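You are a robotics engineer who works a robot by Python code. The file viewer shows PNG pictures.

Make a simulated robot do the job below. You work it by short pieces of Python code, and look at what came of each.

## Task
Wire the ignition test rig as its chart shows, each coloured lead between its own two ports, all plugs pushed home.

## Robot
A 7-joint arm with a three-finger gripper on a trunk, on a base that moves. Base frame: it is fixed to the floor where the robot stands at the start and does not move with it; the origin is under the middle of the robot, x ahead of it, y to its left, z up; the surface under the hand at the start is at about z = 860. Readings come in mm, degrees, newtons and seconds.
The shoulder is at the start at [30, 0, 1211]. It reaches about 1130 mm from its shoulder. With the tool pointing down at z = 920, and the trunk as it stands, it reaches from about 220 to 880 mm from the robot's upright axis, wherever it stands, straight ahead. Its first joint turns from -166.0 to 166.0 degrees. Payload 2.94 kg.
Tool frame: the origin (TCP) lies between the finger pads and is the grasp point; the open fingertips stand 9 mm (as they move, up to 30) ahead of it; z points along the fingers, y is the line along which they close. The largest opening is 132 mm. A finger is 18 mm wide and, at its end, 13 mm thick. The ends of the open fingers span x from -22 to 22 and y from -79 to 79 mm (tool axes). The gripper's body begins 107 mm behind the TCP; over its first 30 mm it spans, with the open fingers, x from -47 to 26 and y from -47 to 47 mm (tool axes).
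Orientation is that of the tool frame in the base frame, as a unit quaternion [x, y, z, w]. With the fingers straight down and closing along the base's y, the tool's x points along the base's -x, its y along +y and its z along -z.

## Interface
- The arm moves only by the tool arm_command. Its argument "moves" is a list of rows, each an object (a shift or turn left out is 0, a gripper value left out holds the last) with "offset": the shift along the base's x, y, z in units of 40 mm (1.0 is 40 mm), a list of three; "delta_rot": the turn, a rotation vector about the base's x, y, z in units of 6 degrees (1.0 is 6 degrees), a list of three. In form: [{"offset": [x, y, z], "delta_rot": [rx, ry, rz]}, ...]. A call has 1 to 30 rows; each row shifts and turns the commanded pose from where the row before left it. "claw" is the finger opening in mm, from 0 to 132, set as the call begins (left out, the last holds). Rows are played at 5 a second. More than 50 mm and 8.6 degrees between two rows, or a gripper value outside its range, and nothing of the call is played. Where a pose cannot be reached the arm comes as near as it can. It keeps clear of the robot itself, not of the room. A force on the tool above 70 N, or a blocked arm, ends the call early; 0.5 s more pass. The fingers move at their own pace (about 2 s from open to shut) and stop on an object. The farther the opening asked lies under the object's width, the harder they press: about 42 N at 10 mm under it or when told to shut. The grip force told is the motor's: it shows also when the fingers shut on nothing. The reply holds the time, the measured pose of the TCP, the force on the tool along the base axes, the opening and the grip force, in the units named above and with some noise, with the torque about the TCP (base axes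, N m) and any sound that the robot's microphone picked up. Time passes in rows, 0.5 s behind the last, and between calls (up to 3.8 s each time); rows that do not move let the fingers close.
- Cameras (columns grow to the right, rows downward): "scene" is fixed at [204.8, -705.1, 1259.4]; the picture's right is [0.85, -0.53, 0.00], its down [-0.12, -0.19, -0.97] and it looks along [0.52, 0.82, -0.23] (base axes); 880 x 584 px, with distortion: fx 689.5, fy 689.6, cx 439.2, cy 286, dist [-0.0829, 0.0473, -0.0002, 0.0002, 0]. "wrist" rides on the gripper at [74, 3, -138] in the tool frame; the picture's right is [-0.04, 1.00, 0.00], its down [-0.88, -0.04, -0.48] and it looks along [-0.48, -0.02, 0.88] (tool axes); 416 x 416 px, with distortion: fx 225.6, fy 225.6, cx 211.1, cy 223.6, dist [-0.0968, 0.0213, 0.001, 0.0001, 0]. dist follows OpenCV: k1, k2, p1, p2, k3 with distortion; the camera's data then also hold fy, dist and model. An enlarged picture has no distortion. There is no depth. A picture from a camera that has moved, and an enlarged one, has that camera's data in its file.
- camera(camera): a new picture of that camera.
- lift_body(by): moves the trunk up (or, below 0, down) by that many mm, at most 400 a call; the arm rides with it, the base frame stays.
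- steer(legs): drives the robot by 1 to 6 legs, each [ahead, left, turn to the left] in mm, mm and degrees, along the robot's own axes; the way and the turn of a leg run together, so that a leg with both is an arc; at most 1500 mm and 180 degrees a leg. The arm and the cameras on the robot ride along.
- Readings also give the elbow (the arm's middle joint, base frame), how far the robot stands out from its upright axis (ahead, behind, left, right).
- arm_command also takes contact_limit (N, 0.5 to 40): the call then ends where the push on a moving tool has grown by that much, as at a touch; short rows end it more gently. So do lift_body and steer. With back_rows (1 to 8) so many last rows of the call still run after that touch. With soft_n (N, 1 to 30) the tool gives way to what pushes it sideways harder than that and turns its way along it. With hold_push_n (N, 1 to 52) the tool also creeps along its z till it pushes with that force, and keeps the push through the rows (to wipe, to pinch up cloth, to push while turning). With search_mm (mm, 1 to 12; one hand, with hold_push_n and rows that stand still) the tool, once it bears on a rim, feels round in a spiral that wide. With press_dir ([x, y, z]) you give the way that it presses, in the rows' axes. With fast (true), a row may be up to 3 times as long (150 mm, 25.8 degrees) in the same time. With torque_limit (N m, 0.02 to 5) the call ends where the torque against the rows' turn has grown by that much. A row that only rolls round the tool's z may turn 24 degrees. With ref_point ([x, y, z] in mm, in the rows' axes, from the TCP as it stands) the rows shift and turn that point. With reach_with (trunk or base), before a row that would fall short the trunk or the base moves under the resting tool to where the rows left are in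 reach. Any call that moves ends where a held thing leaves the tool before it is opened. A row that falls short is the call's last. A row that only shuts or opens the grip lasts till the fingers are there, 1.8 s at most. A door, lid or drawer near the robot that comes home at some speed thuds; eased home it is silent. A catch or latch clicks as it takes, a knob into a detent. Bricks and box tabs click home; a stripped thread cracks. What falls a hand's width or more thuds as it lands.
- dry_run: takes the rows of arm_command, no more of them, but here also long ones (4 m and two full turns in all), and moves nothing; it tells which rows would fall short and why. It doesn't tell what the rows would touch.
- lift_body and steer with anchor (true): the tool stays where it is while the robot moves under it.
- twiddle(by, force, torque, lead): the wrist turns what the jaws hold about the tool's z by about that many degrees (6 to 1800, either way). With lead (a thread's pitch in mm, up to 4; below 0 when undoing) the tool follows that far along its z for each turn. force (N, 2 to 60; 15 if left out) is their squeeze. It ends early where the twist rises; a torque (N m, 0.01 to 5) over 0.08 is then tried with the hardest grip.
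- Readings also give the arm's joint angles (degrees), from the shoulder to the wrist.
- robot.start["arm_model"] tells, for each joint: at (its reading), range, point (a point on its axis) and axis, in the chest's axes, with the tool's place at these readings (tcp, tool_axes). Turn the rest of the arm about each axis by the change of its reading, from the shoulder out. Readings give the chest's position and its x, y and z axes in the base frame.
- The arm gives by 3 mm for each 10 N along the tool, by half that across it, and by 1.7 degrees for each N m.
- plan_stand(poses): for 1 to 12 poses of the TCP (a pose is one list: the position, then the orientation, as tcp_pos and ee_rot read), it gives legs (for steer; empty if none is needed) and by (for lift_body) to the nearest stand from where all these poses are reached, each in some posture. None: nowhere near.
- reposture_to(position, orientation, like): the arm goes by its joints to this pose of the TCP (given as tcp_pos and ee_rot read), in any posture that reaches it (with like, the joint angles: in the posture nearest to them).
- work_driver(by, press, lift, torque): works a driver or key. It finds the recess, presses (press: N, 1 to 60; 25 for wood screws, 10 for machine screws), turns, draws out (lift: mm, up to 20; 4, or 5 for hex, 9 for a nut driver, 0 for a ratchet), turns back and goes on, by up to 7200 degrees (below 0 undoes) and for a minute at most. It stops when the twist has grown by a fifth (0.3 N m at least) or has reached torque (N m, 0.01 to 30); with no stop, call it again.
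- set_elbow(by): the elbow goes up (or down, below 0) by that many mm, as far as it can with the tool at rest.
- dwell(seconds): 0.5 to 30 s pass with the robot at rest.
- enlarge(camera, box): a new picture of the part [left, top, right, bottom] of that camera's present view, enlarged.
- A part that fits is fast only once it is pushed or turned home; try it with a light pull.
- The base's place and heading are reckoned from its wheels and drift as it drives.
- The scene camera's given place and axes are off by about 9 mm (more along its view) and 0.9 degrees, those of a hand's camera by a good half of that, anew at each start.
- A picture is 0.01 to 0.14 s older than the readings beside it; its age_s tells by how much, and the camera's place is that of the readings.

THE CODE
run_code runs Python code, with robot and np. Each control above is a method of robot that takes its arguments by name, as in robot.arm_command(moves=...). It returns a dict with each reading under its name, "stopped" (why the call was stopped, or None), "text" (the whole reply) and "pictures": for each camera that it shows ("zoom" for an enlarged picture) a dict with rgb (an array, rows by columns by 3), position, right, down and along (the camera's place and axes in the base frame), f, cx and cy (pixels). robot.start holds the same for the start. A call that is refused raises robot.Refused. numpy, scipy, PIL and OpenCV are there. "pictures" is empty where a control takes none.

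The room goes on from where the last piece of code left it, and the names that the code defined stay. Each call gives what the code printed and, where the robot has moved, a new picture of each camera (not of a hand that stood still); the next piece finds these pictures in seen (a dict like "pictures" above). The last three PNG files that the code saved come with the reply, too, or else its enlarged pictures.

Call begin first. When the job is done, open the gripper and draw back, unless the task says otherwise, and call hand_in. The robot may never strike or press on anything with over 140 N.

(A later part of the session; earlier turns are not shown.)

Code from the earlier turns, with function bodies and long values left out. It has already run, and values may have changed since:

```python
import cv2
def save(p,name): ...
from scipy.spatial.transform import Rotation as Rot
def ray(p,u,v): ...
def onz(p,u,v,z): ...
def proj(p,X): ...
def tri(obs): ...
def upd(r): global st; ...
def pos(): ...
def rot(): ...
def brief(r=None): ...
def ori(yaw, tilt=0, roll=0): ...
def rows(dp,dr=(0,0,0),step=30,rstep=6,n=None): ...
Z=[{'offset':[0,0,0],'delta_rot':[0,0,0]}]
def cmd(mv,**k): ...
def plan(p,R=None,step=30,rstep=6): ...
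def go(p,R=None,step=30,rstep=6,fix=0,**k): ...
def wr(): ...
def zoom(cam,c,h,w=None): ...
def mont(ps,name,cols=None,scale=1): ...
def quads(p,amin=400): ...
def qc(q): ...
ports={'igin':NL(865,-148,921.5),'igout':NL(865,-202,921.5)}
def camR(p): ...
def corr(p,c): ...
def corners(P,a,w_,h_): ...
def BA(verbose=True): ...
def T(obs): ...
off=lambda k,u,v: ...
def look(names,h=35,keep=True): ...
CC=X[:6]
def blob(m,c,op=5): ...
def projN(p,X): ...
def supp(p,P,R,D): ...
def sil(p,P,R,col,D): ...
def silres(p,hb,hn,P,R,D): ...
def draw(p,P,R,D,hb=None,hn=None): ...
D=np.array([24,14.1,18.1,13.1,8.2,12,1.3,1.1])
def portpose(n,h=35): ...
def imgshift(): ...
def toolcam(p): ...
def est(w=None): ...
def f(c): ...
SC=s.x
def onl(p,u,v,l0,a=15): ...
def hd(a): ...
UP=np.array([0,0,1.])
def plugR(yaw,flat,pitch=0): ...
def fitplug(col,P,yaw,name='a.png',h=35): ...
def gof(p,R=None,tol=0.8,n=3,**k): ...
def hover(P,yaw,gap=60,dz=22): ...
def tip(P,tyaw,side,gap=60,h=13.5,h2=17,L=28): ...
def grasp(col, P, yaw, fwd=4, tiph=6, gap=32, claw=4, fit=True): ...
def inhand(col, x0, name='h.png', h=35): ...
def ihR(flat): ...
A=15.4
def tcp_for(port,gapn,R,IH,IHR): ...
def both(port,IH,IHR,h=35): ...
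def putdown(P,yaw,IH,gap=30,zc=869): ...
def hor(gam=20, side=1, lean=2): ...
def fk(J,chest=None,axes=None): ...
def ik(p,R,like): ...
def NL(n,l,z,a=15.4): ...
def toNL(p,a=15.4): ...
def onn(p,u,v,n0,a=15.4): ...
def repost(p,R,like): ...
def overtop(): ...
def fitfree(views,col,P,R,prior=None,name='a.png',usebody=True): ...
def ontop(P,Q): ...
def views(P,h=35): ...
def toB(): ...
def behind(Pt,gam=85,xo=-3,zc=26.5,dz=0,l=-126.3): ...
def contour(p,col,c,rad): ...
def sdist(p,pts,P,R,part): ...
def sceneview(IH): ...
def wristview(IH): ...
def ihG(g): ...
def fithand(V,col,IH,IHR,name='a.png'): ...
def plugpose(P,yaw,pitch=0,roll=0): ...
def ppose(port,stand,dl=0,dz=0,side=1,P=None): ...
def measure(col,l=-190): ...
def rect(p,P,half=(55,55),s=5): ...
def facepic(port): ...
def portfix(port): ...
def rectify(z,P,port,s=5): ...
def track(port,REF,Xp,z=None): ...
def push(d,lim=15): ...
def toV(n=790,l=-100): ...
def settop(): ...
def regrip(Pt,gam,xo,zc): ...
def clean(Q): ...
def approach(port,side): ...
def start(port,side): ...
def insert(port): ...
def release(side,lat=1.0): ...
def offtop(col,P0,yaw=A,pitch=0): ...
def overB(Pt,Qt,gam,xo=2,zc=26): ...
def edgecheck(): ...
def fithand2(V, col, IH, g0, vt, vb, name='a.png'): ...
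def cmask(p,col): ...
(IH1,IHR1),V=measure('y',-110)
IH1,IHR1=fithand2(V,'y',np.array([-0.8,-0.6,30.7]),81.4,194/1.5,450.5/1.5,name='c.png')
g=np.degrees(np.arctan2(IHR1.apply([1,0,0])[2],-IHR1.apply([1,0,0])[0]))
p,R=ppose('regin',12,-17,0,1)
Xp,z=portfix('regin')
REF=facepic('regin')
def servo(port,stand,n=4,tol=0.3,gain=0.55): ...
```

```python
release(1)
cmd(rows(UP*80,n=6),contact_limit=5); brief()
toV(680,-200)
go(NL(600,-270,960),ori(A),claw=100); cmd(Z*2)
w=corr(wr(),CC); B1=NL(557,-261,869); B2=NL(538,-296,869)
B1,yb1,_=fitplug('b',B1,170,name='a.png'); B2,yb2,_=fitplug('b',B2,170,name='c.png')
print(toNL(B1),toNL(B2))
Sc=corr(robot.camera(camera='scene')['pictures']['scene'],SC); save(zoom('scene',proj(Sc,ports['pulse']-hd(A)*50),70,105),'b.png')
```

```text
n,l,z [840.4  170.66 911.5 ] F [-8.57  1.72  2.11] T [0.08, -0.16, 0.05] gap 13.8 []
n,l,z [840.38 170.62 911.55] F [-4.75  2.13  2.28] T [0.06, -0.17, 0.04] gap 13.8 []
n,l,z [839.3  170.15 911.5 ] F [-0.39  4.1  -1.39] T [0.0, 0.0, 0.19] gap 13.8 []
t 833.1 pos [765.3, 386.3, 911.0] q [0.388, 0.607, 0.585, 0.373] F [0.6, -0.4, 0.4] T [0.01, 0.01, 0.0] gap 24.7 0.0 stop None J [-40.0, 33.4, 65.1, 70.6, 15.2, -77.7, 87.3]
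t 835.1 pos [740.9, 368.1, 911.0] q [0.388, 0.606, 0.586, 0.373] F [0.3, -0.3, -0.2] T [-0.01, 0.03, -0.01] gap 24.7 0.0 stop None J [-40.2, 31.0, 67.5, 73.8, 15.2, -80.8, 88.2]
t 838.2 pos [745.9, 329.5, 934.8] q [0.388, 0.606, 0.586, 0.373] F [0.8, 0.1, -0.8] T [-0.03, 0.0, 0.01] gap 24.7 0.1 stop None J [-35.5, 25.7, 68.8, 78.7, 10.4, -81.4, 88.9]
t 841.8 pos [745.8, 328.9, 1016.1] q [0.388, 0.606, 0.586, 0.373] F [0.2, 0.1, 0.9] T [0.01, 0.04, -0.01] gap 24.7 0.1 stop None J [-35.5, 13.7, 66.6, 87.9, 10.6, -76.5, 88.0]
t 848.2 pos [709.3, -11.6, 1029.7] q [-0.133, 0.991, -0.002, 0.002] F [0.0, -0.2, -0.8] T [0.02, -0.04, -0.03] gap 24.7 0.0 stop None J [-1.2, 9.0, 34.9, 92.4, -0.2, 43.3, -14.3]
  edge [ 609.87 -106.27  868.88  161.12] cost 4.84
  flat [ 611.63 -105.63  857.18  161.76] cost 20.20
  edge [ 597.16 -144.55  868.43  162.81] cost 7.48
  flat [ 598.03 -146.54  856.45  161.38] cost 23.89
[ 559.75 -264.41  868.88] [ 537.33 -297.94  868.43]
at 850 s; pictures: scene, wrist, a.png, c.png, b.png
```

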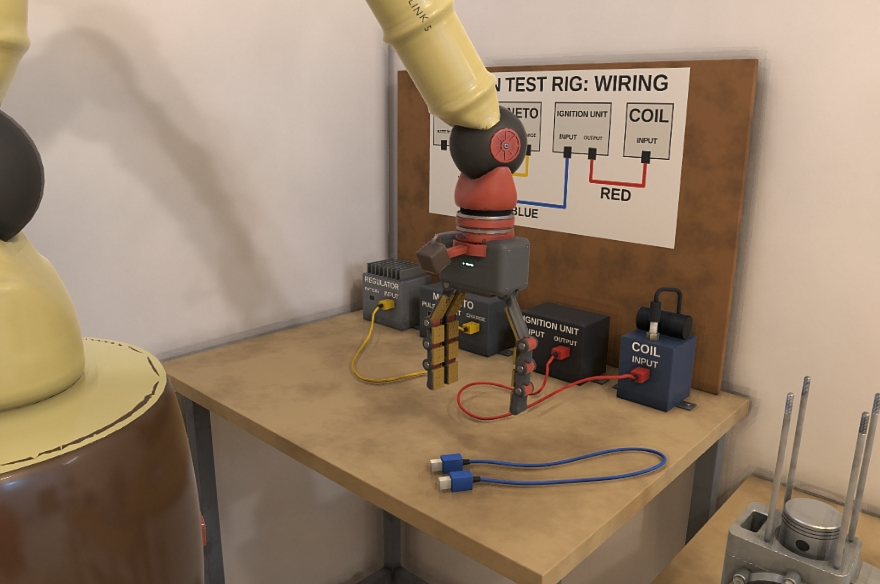

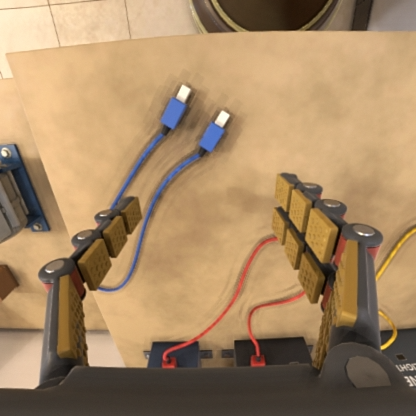

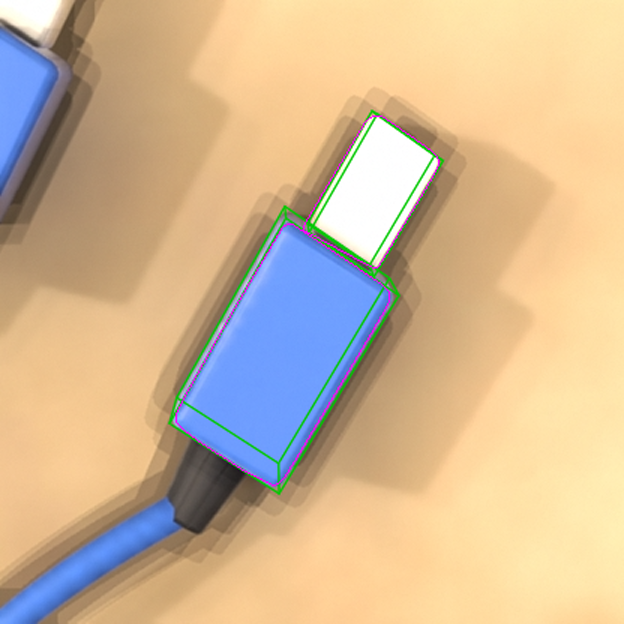

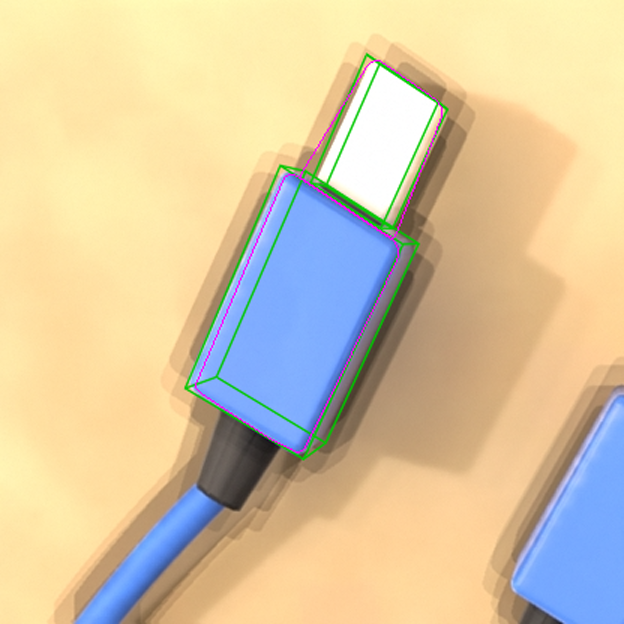

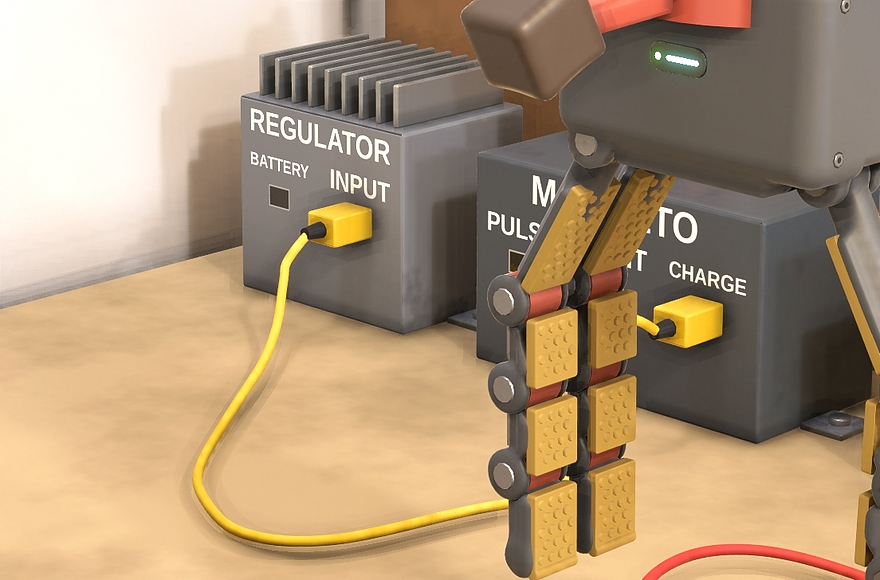

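```python
def shift_flipped(col,P,yaw,to,toyaw,via=None):
    R=ori(yaw-180); tg=lambda z: np.array([P[0],P[1],889.5+z])
    gof(tg(26),R,claw=28)
    P,yaw,fl=fitplug(col,P,yaw,name='g.png'); R=ori(yaw-180)
    gof(tg(22),R); r=go(tg(5),contact_limit=4)
    if r['stopped']: brief(); return False
    gof(tg(5),R); cmd(Z*8,claw=4); brief()
    cmd(rows(UP*12,n=3))
    if via is not None: go(np.r_[via[:2],906],ori((yaw+toyaw)/2-180),step=8,rstep=3)
    go(np.r_[to[:2],906],ori(toyaw-180),step=8,rstep=3)
    putdown(to,toyaw-180,np.array([0,-0.7,26])); cmd(rows(UP*20,n=2)); return True
shift_flipped('b',B1,yb1,NL(615,-70,869),95,via=NL(575,-190,869))
```

```text
edge [ 611.97 -106.65  863.83  161.48] cost 17.47
  flat [ 615.06 -108.39  856.69  160.09] cost 28.88
t 859.6 pos [612.0, -106.6, 895.8] q [0.162, 0.987, -0.002, 0.001] F [-0.2, -0.4, 0.1] T [-0.02, 0.01, 0.02] gap 14.0 35.4 stop None J [10.6, 9.3, 45.8, 101.1, -0.5, 23.6, 8.1]
t 872.7 pos [611.1, 94.5, 894.9] q [0.677, 0.736, 0.002, -0.001] F [-0.3, 0.0, 0.5] T [0.0, 0.0, -0.01] gap 14.0 35.0 stop stopped in row 12: the force on the tool changed by as much as was asked; the commanded pose now lies on the row's line, as far along as the tool got J [-14.7, 10.2, 45.0, 100.5, 0.5, 24.0, 99.1]
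at 877 s; pictures: scene, wrist, g.png
```

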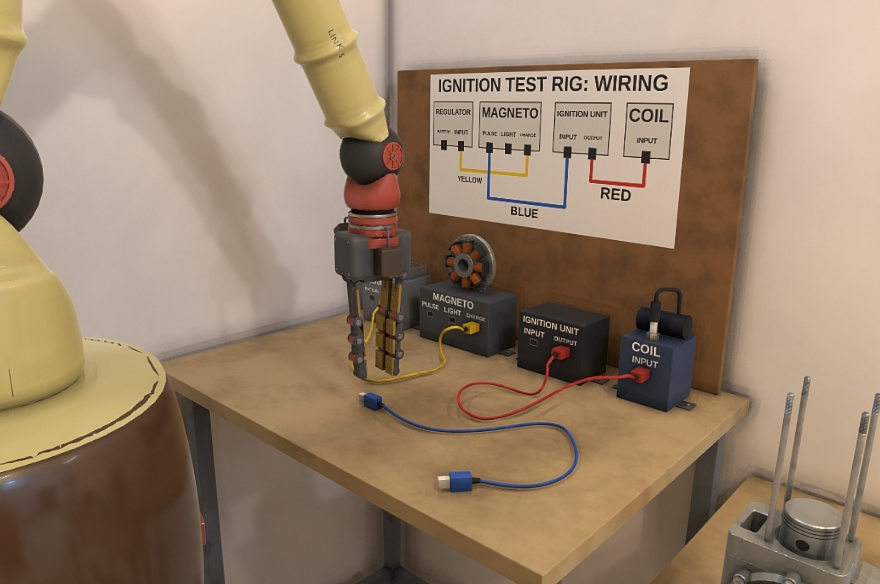

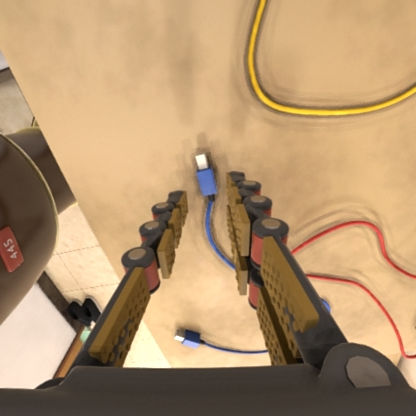

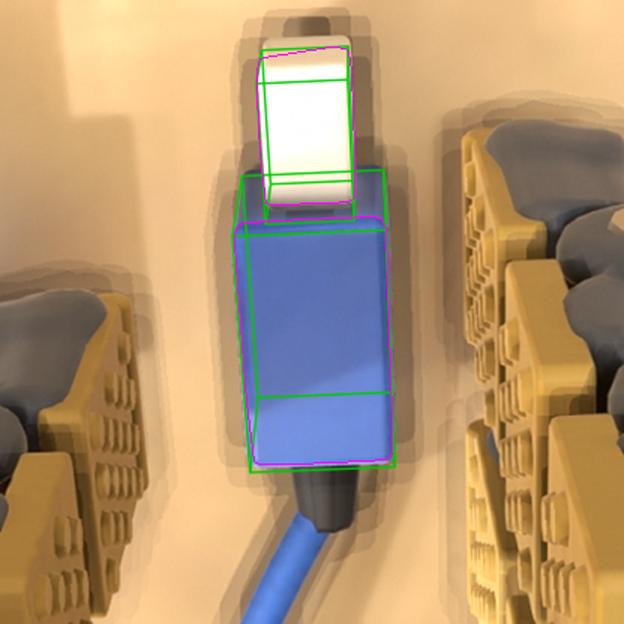

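```python
cm2=cmask
def cmask(p,col):
    if col!='b': return cm2(p,col)
    h=cv2.cvtColor(cv2.GaussianBlur(p['rgb'],(0,0),0.8),cv2.COLOR_RGB2HSV).astype(float); H,S_,V=h[...,0]*2,h[...,1]/255,h[...,2]/255
    return (H>195)&(H<265)&(S_>0.22)&(V>0.14)
go(B2+UP*80,ori(-17),claw=28)
shift_flipped('b',B2,yb2,NL(540,10,869),85,via=NL(525,-170,869))
```

```text
edge [ 596.28 -144.    868.69  154.65] cost 12.05
  flat [ 600.02 -145.68  860.08  154.36] cost 24.72
t 887.3 pos [595.6, -143.8, 894.0] q [0.219, 0.976, -0.001, 0.0] F [-0.1, 0.2, 0.0] T [-0.01, 0.03, -0.01] gap 14.1 39.5 stop None J [15.9, 9.0, 45.6, 102.4, 0.1, 22.7, 9.0]
t 902.7 pos [521.7, 150.9, 893.0] q [0.74, 0.673, -0.004, 0.001] F [-0.1, 0.3, -1.6] T [0.01, 0.03, 0.01] gap 14.1 39.5 stop None J [-26.2, 4.5, 46.8, 109.8, -0.4, 18.9, 121.7]
at 907 s; pictures: scene, wrist, g.png
```

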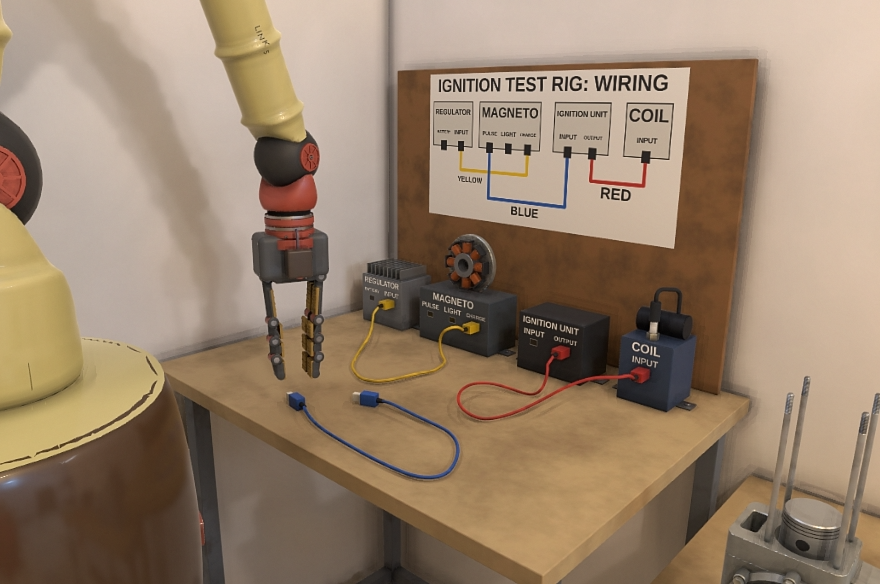

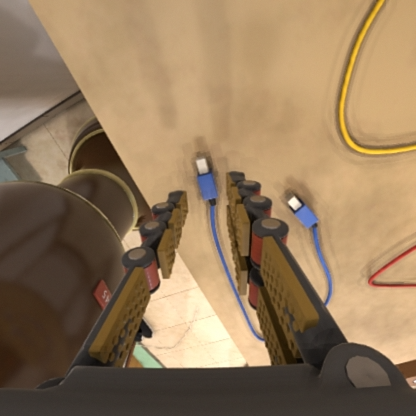

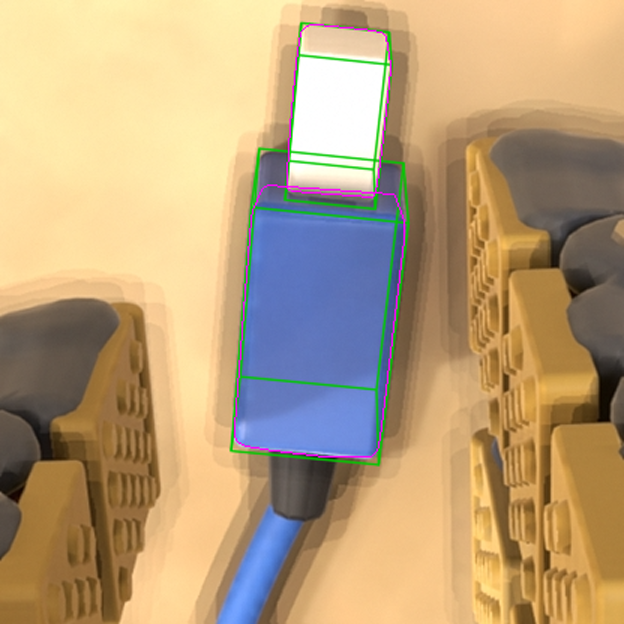

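```python
B2=NL(540,10,869); B1=NL(615,-70,869)
go(B2+UP*70,ori(0),rstep=8); go(B2+UP*70,ori(85),claw=40,rstep=8)
B2,yb2=grasp('b',B2,85,fwd=0,tiph=5,gap=30)
IH=np.array([1,-0.7,26])
cmd(rows(UP*12,n=3)); go(NL(625,15,906),ori(50),step=8,rstep=3)
putdown(NL(625,15,869),50,IH); cmd(rows(UP*20,n=2))
go(B1+UP*70,ori(110),claw=50); hover(B1,110,gap=50,dz=35)
B1,yb1,fl=fitplug('b',B1,115,h=45)
```

```text
edge [522.24 149.46 868.53  96.72] cost 1.03
  flat [522.54 151.61 863.5   95.36] cost 15.57
t 917.8 pos [522.3, 149.1, 894.8] q [0.748, -0.664, 0.003, -0.003] F [0.5, -0.3, -0.2] T [0.01, -0.01, -0.04] gap 30.0 0.0 stop None J [-25.9, 4.3, 46.7, 110.5, -0.4, 17.8, -70.8]
t 920.4 pos [521.8, 149.0, 894.7] q [0.748, -0.664, 0.003, -0.003] F [0.7, 0.5, -0.1] T [-0.05, 0.02, -0.01] gap 14.2 37.6 stop None J [-26.0, 4.3, 46.7, 110.5, -0.4, 17.9, -70.7]
t 929.8 pos [600.3, 181.3, 894.2] q [-0.423, 0.906, -0.002, 0.002] F [0.2, 0.0, 0.0] T [-0.01, 0.02, 0.0] gap 14.2 37.6 stop stopped in row 12: the force on the tool changed by as much as was asked; the commanded pose now lies on the row's line, as far along as the tool got J [-25.4, 12.9, 42.8, 99.1, -0.4, 24.8, -24.7]
  edge [612.51 109.13 865.6  129.22] cost 74.75
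  flat [611.42 114.08 852.95 128.85] cost 84.08
at 938 s; pictures: scene, wrist, g.png, a.png
```

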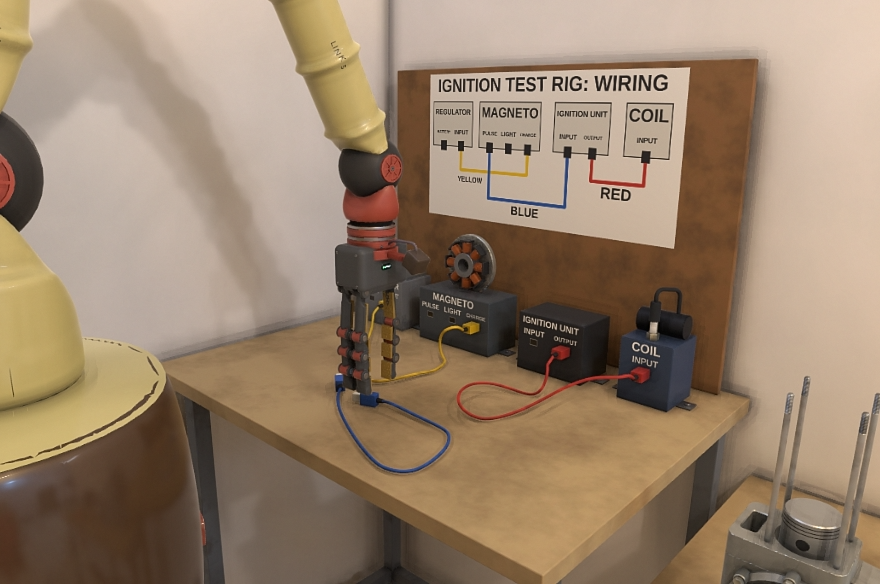

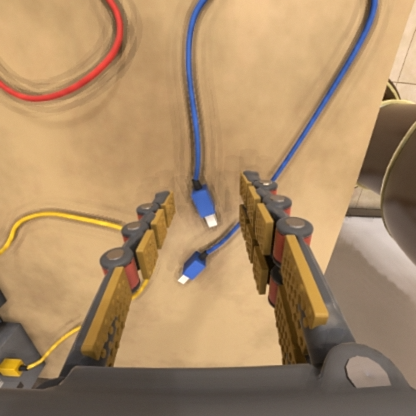

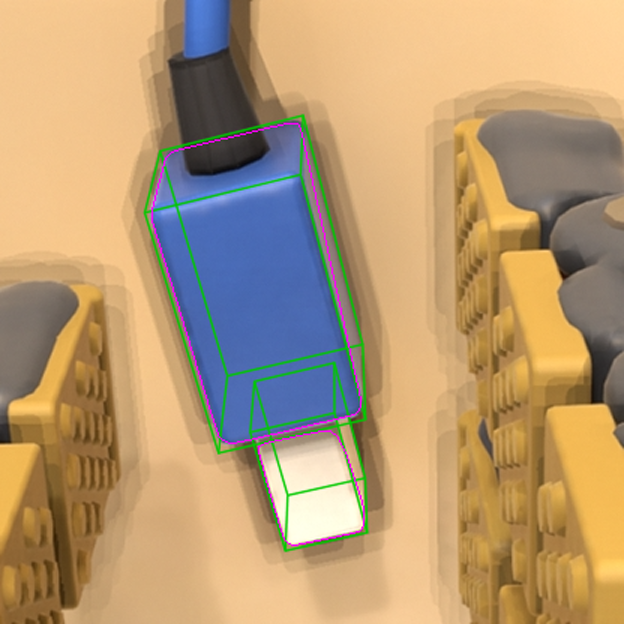

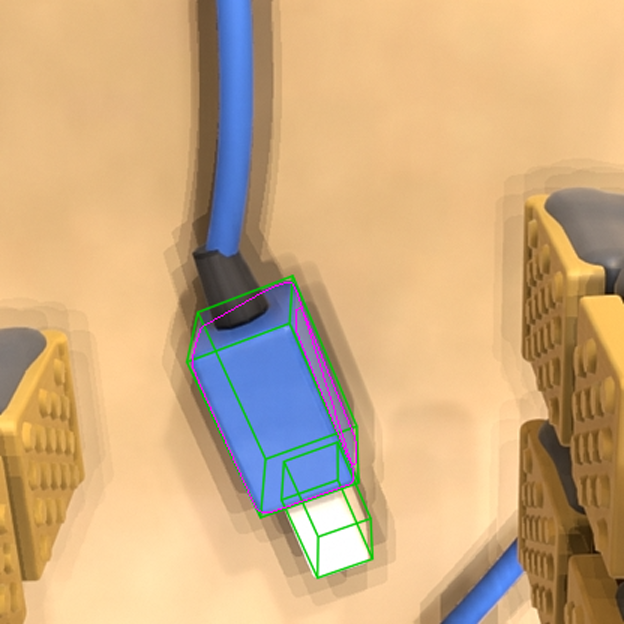

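```python
B1,yb1=grasp('b',B1,130,fwd=0,tiph=5,gap=28)
IH=np.array([1,-0.7,26])
cmd(rows(UP*50,n=4))
go(NL(690,-110,985),ori(60),step=10,rstep=4); go(NL(820,-130,1015),ori(A),step=12,rstep=4); brief()
TOP=NL(930,-133,964)
overtop()
```

```text
edge [611.68 108.21 866.42 127.57] cost 3.30
  flat [609.25 110.87 858.88 126.56] cost 16.73
t 943.2 pos [612.1, 107.7, 894.8] q [0.898, -0.439, 0.0, 0.001] F [0.5, 0.4, 0.7] T [0.0, 0.01, 0.04] gap 28.0 0.0 stop None J [-16.4, 11.5, 43.3, 101.0, -0.2, 23.9, -111.6]
t 945.8 pos [612.6, 107.7, 895.1] q [0.898, -0.44, 0.0, -0.003] F [-0.3, -0.5, 0.0] T [0.0, 0.0, 0.02] gap 14.0 37.8 stop None J [-16.2, 11.4, 43.4, 101.1, 0.5, 23.6, -112.4]
t 953.9 pos [825.4, 93.1, 1017.3] q [-0.133, 0.991, 0.0, 0.005] F [0.3, 1.2, 0.2] T [-0.01, 0.03, -0.01] gap 14.0 37.9 stop None J [-10.0, 27.3, 26.5, 73.8, 0.0, 51.7, -5.5]
t 959.8 pos [932.6, 119.3, 998.4] q [-0.137, 0.991, 0.001, -0.001] F [0.3, -0.1, 0.1] T [0.03, -0.01, -0.01] gap 14.0 37.8 stop None J [-10.6, 47.2, 17.3, 52.4, 0.2, 62.9, -5.5]
at 960 s; pictures: scene, wrist, g.png, a.png
```

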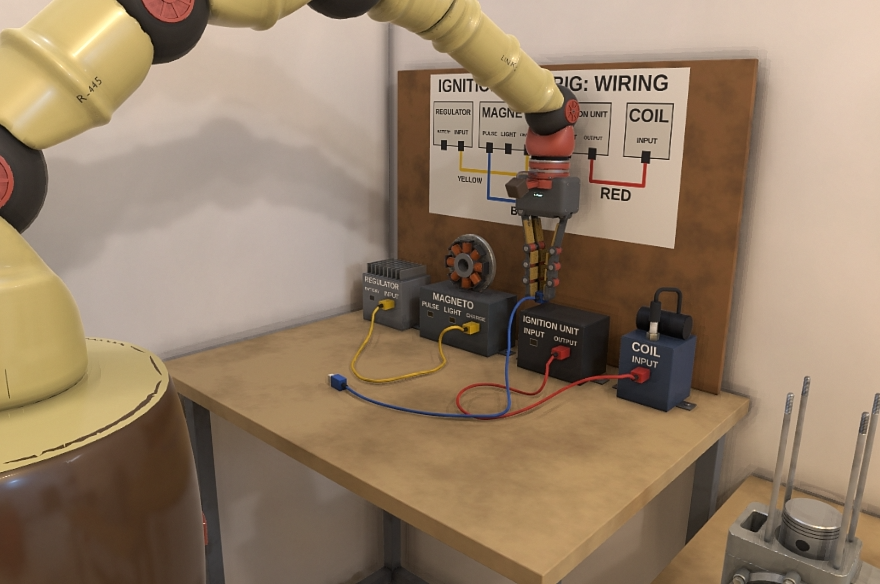

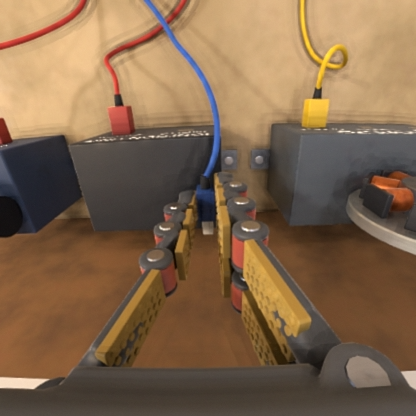

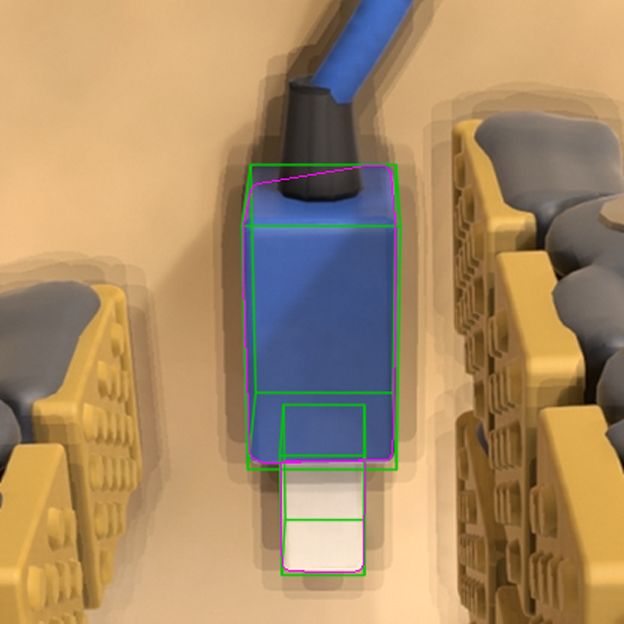

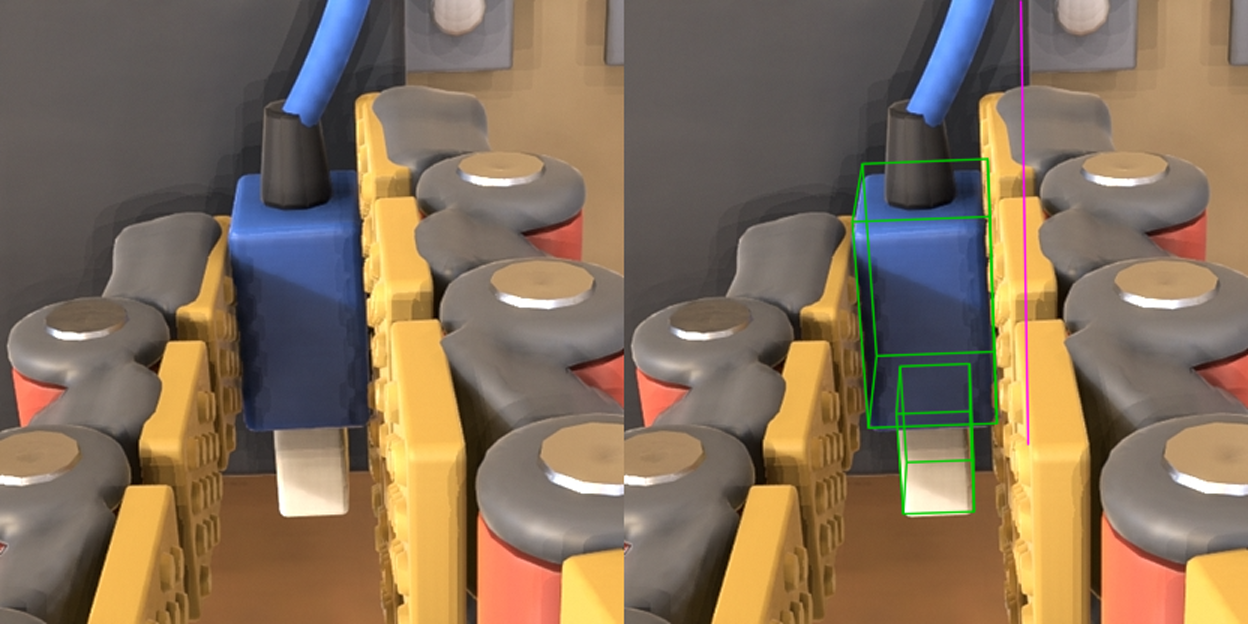

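```python
settop()
```

```text
t 962.6 pos [931.9, 119.1, 990.5] q [-0.137, 0.991, 0.001, -0.001] F [0.8, -0.1, 1.3] T [-0.03, -0.05, 0.05] gap 14.0 37.7 stop stopped in row 12: the force on the tool changed by as much as was asked; the commanded pose now lies on the row's line, as far along as the tool got J [-10.6, 47.3, 17.7, 52.7, 0.2, 62.1, -5.6]
[ 929.94 -132.88  990.46]
t 964.8 pos [932.3, 119.2, 990.4] q [-0.137, 0.991, 0.001, -0.002] F [0.6, 0.1, 0.0] T [0.05, 0.01, 0.0] gap 21.8 0.0 stop None J [-10.6, 47.5, 17.6, 52.5, 0.1, 62.3, -5.5]
at 967 s; pictures: scene, wrist, a.png, b.png
```

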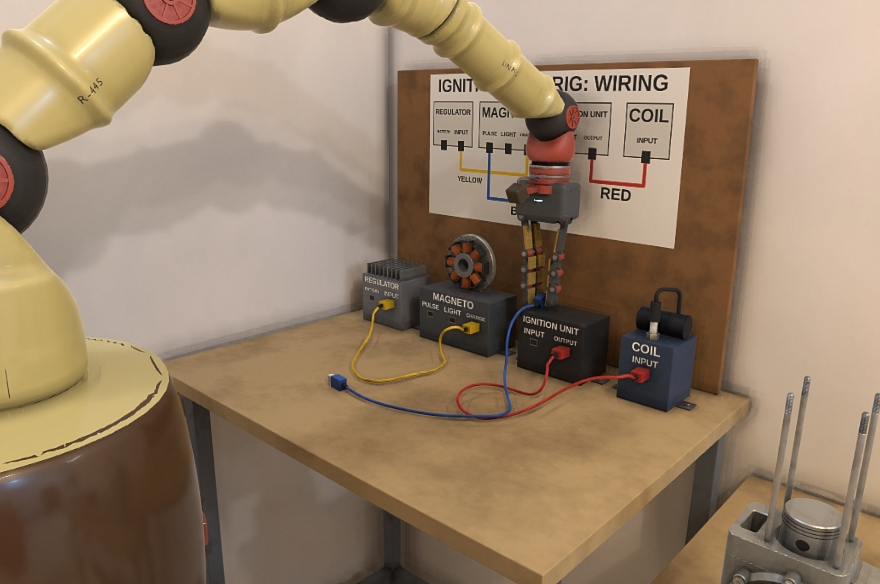

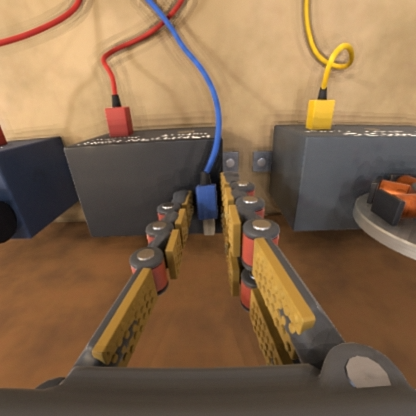

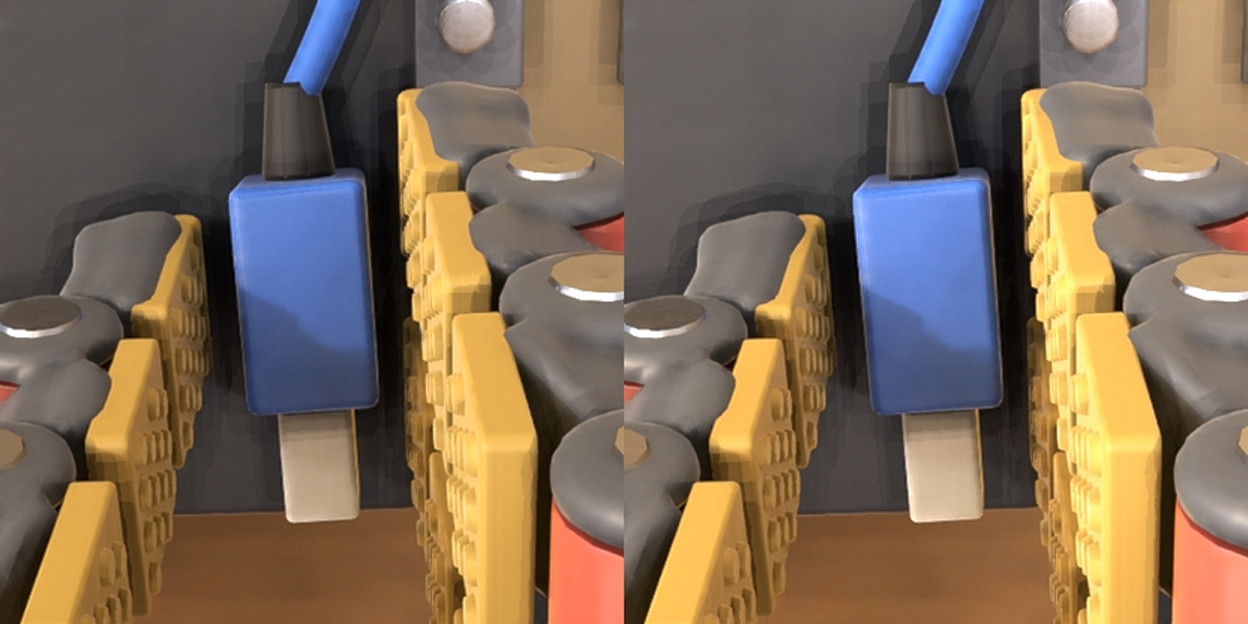

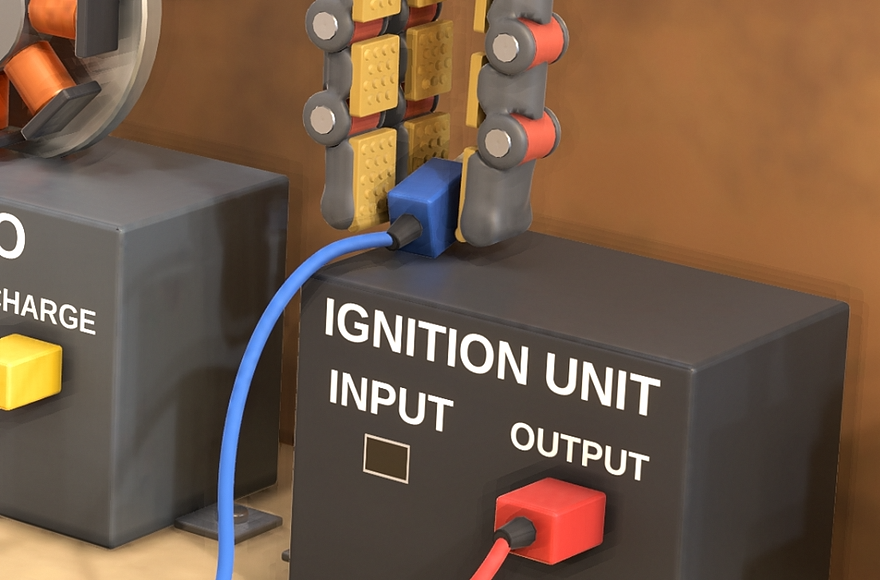

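```python
Pt,Qt=offtop('b',NL(928,-133,967),A,-15)
overB(Pt,Qt,83,xo=0,zc=26.5)
```

```text
fit [ 927.57 -132.58  967.37] yaw,pitch,roll [ 17.48 -15.12  -0.12] scene off [-0.37  0.1  -0.07] cost 4.40
Traceback (most recent call last):
  File "code88", line 3, in <module>
    overB(Pt,Qt,83,xo=0,zc=26.5)
    ~~~~~^^^^^^^^^^^^^^^^^^^^^^^
  File "code68", line 6, in overB
    toB()
    ~~~^^
  File "code41", line 4, in toB
    repost(NL(850,-127,1090),ori(A,80),[-8,10,50,90,-5,-50,0])
    ~~~~~~^^^^^^^^^^^^^^^^^^^^^^^^^^^^^^^^^^^^^^^^^^^^^^^^^^^^
  File "code34", line 10, in repost
    r=upd(robot.reposture_to(position=list(map(float,p)),orientation=R.as_quat().tolist(),like=J.tolist())); brief(); return r
          ~~~~~~~~~~~~~~~~~~^^^^^^^^^^^^^^^^^^^^^^^^^^^^^^^^^^^^^^^^^^^^^^^^^^^^^^^^^^^^^^^^^^^^^^^^^^^^^^
Refused: it found no way there; nothing moved
at 973 s; pictures: scene, wrist, c.png
```

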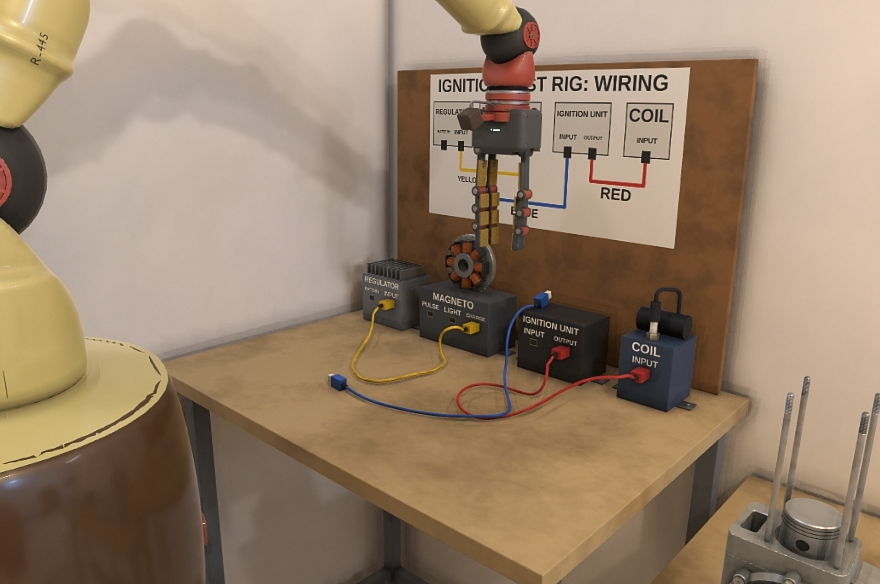

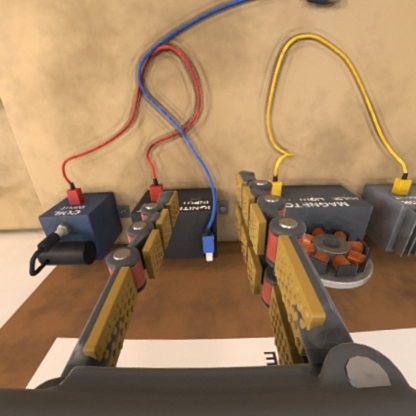

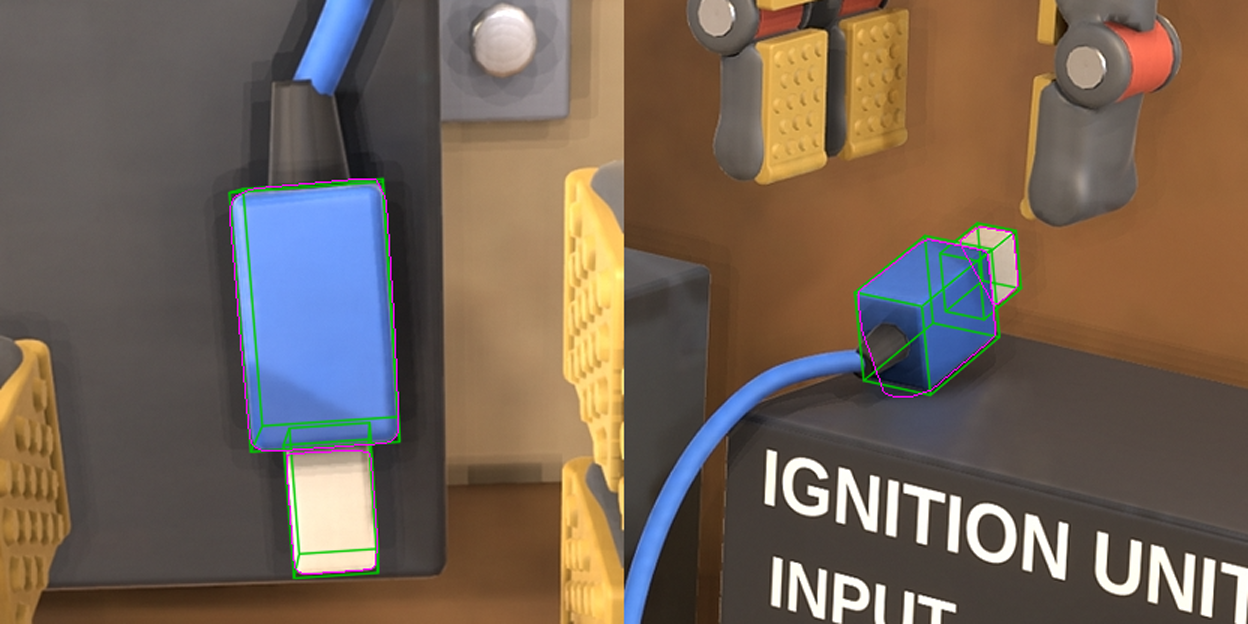

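```python
brief()
def toB2():
    for tgt,t in [((850,-127,1090),65),((830,-127,1100),70),((850,-127,1110),60)]:
        try:
            repost(NL(*tgt),ori(A,t),[-8,10,50,90,-5,-40,0]); return True
        except robot.Refused as e: print('refused',t,e)
    return False
go(NL(820,-127,1090),ori(A,15))
if toB2():
    p,R=behind(Pt,83,xo=0,zc=26.5,dz=55); gof(p,R); brief()
    p,R=behind(Pt,83,xo=0,zc=26.5,dz=30); gof(p,R); brief()
    w=wr(); z=zoom('wrist',proj(corr(w,CC),Pt),50)
    im=draw(corr(z,CC),Pt,Qt,D); mont([z,im],'a.png',2,1.5)
```

```text
t 973.0 pos [826.0, 95.7, 1098.0] q [-0.136, 0.991, 0.001, -0.004] F [0.0, -0.6, 0.3] T [0.01, 0.01, -0.01] gap 44.0 0.0 stop None J [-10.2, 24.3, 22.6, 72.6, 0.1, 60.6, -5.9]
t 976.6 pos [853.7, 103.8, 1090.4] q [-0.112, 0.837, 0.07, 0.531] F [0.2, 0.9, -0.9] T [-0.02, -0.01, 0.01] gap 44.0 0.0 stop None J [-7.9, 2.5, 48.1, 99.5, -11.9, -35.7, 6.4]
t 978.2 pos [902.0, 117.4, 1025.8] q [-0.101, 0.742, 0.091, 0.656] F [-0.6, -0.4, 0.0] T [-0.03, -0.01, 0.0] gap 44.0 0.0 stop None J [-7.9, 19.1, 56.6, 84.7, -8.9, -63.9, 3.1]
t 980.3 pos [902.8, 117.6, 1000.2] q [-0.1, 0.741, 0.085, 0.659] F [-0.3, 0.6, -0.1] T [0.02, 0.0, 0.0] gap 44.0 0.0 stop None J [-8.4, 22.7, 57.5, 82.1, -7.6, -65.9, 2.0]
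at 980 s; pictures: scene, wrist, a.png
```

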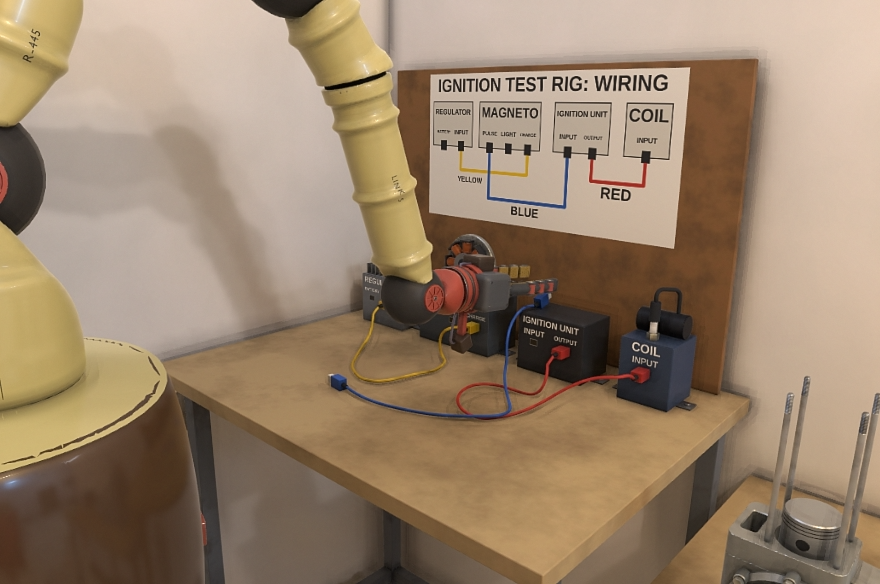

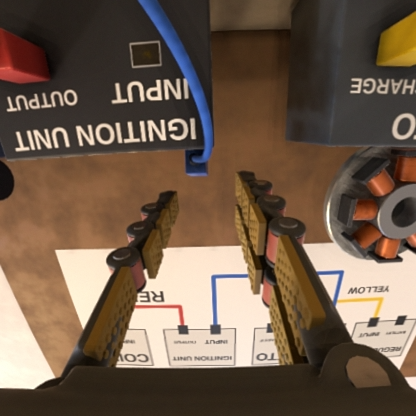

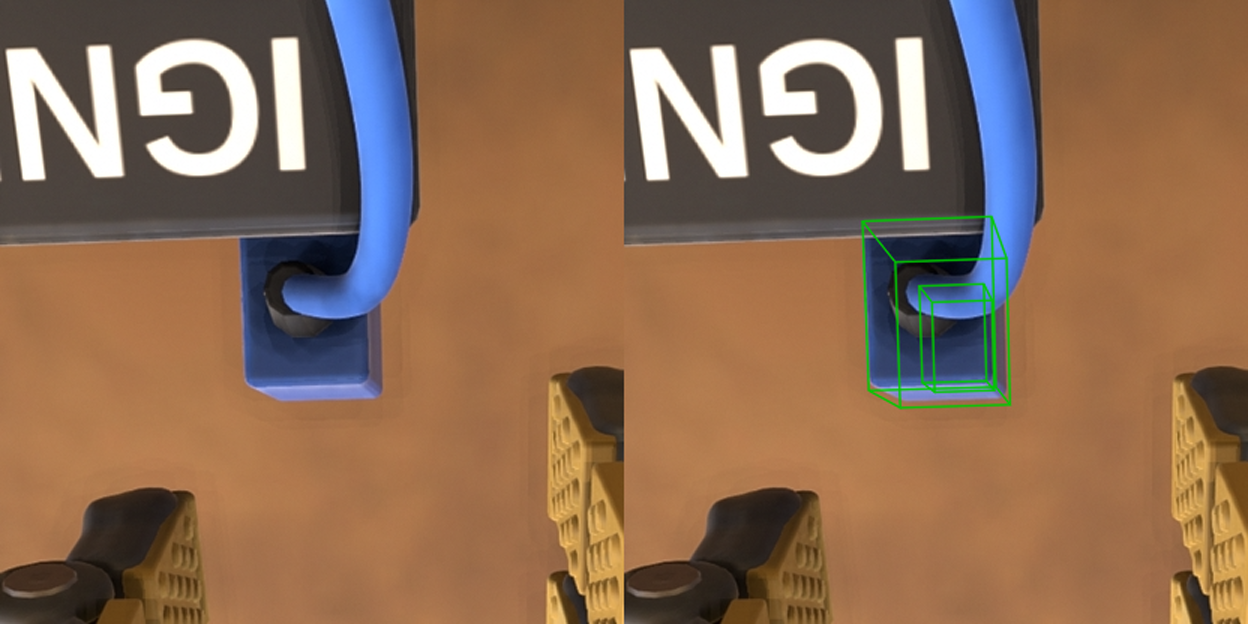

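```python
if regrip(Pt,83,0,26.5):
    cmd(rows(UP*8,n=2)+Z)
    IH=np.array([0.5,-0.6,27.]); IHR=ihG(68)
    go(pos()-hd(A)*70+UP*5)
    (IH1,IHR1),V=measure('b',-150)
```

```text
t 984.4 pos [902.8, 118.5, 970.9] q [-0.104, 0.743, 0.09, 0.655] F [-0.2, 0.6, 0.1] T [0.01, -0.01, 0.01] gap 44.0 0.0 stop None J [-8.2, 26.1, 58.1, 79.8, -8.4, -67.1, 2.2]
port not seen
edge at tool y [6.1 6.1 5.9 2.5 3.7 4.6 5.7 6. ]
port not seen
edge at tool y [5.2 5.1 5.1 0.7 1.9 3.  3.9 4.8]
t 990.1 pos [902.7, 119.2, 969.4] q [-0.104, 0.74, 0.088, 0.658] F [-0.7, 0.3, 1.2] T [-0.02, -0.03, -0.02] gap 14.1 41.8 stop None J [-8.3, 26.3, 58.3, 79.6, -8.2, -67.9, 1.9]
t 992.3 pos [900.8, 120.3, 994.0] q [-0.104, 0.741, 0.088, 0.658] F [1.0, -0.4, -0.4] T [-0.02, 0.03, -0.02] gap 14.1 41.8 stop None J [-8.5, 23.0, 57.8, 81.9, -8.1, -66.3, 2.1]
t 997.1 pos [800.7, 84.5, 1005.7] q [0.167, 0.761, -0.137, 0.612] F [0.1, 0.0, -0.6] T [0.01, 0.01, -0.01] gap 14.1 42.2 stop None J [-28.7, 16.9, 56.2, 90.6, 57.3, -68.6, -13.9]
t 1001.7 pos [809.5, 90.6, 1005.4] q [-0.223, 0.76, -0.545, 0.276] F [0.5, 0.2, 0.6] T [-0.02, 0.01, -0.01] gap 14.1 41.5 stop None J [-33.1, 33.2, 35.5, 88.0, 86.2, -72.4, -103.1]
IH [ 1.57 -0.42 25.74] gamma 66.4 skew 0.7 rel [0.25 0.   0.66] offs [ 0.    0.    0.26 -0.88 -0.47  0.7   0.    0.  ]
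at 1002 s; pictures: scene, wrist, a.png
```

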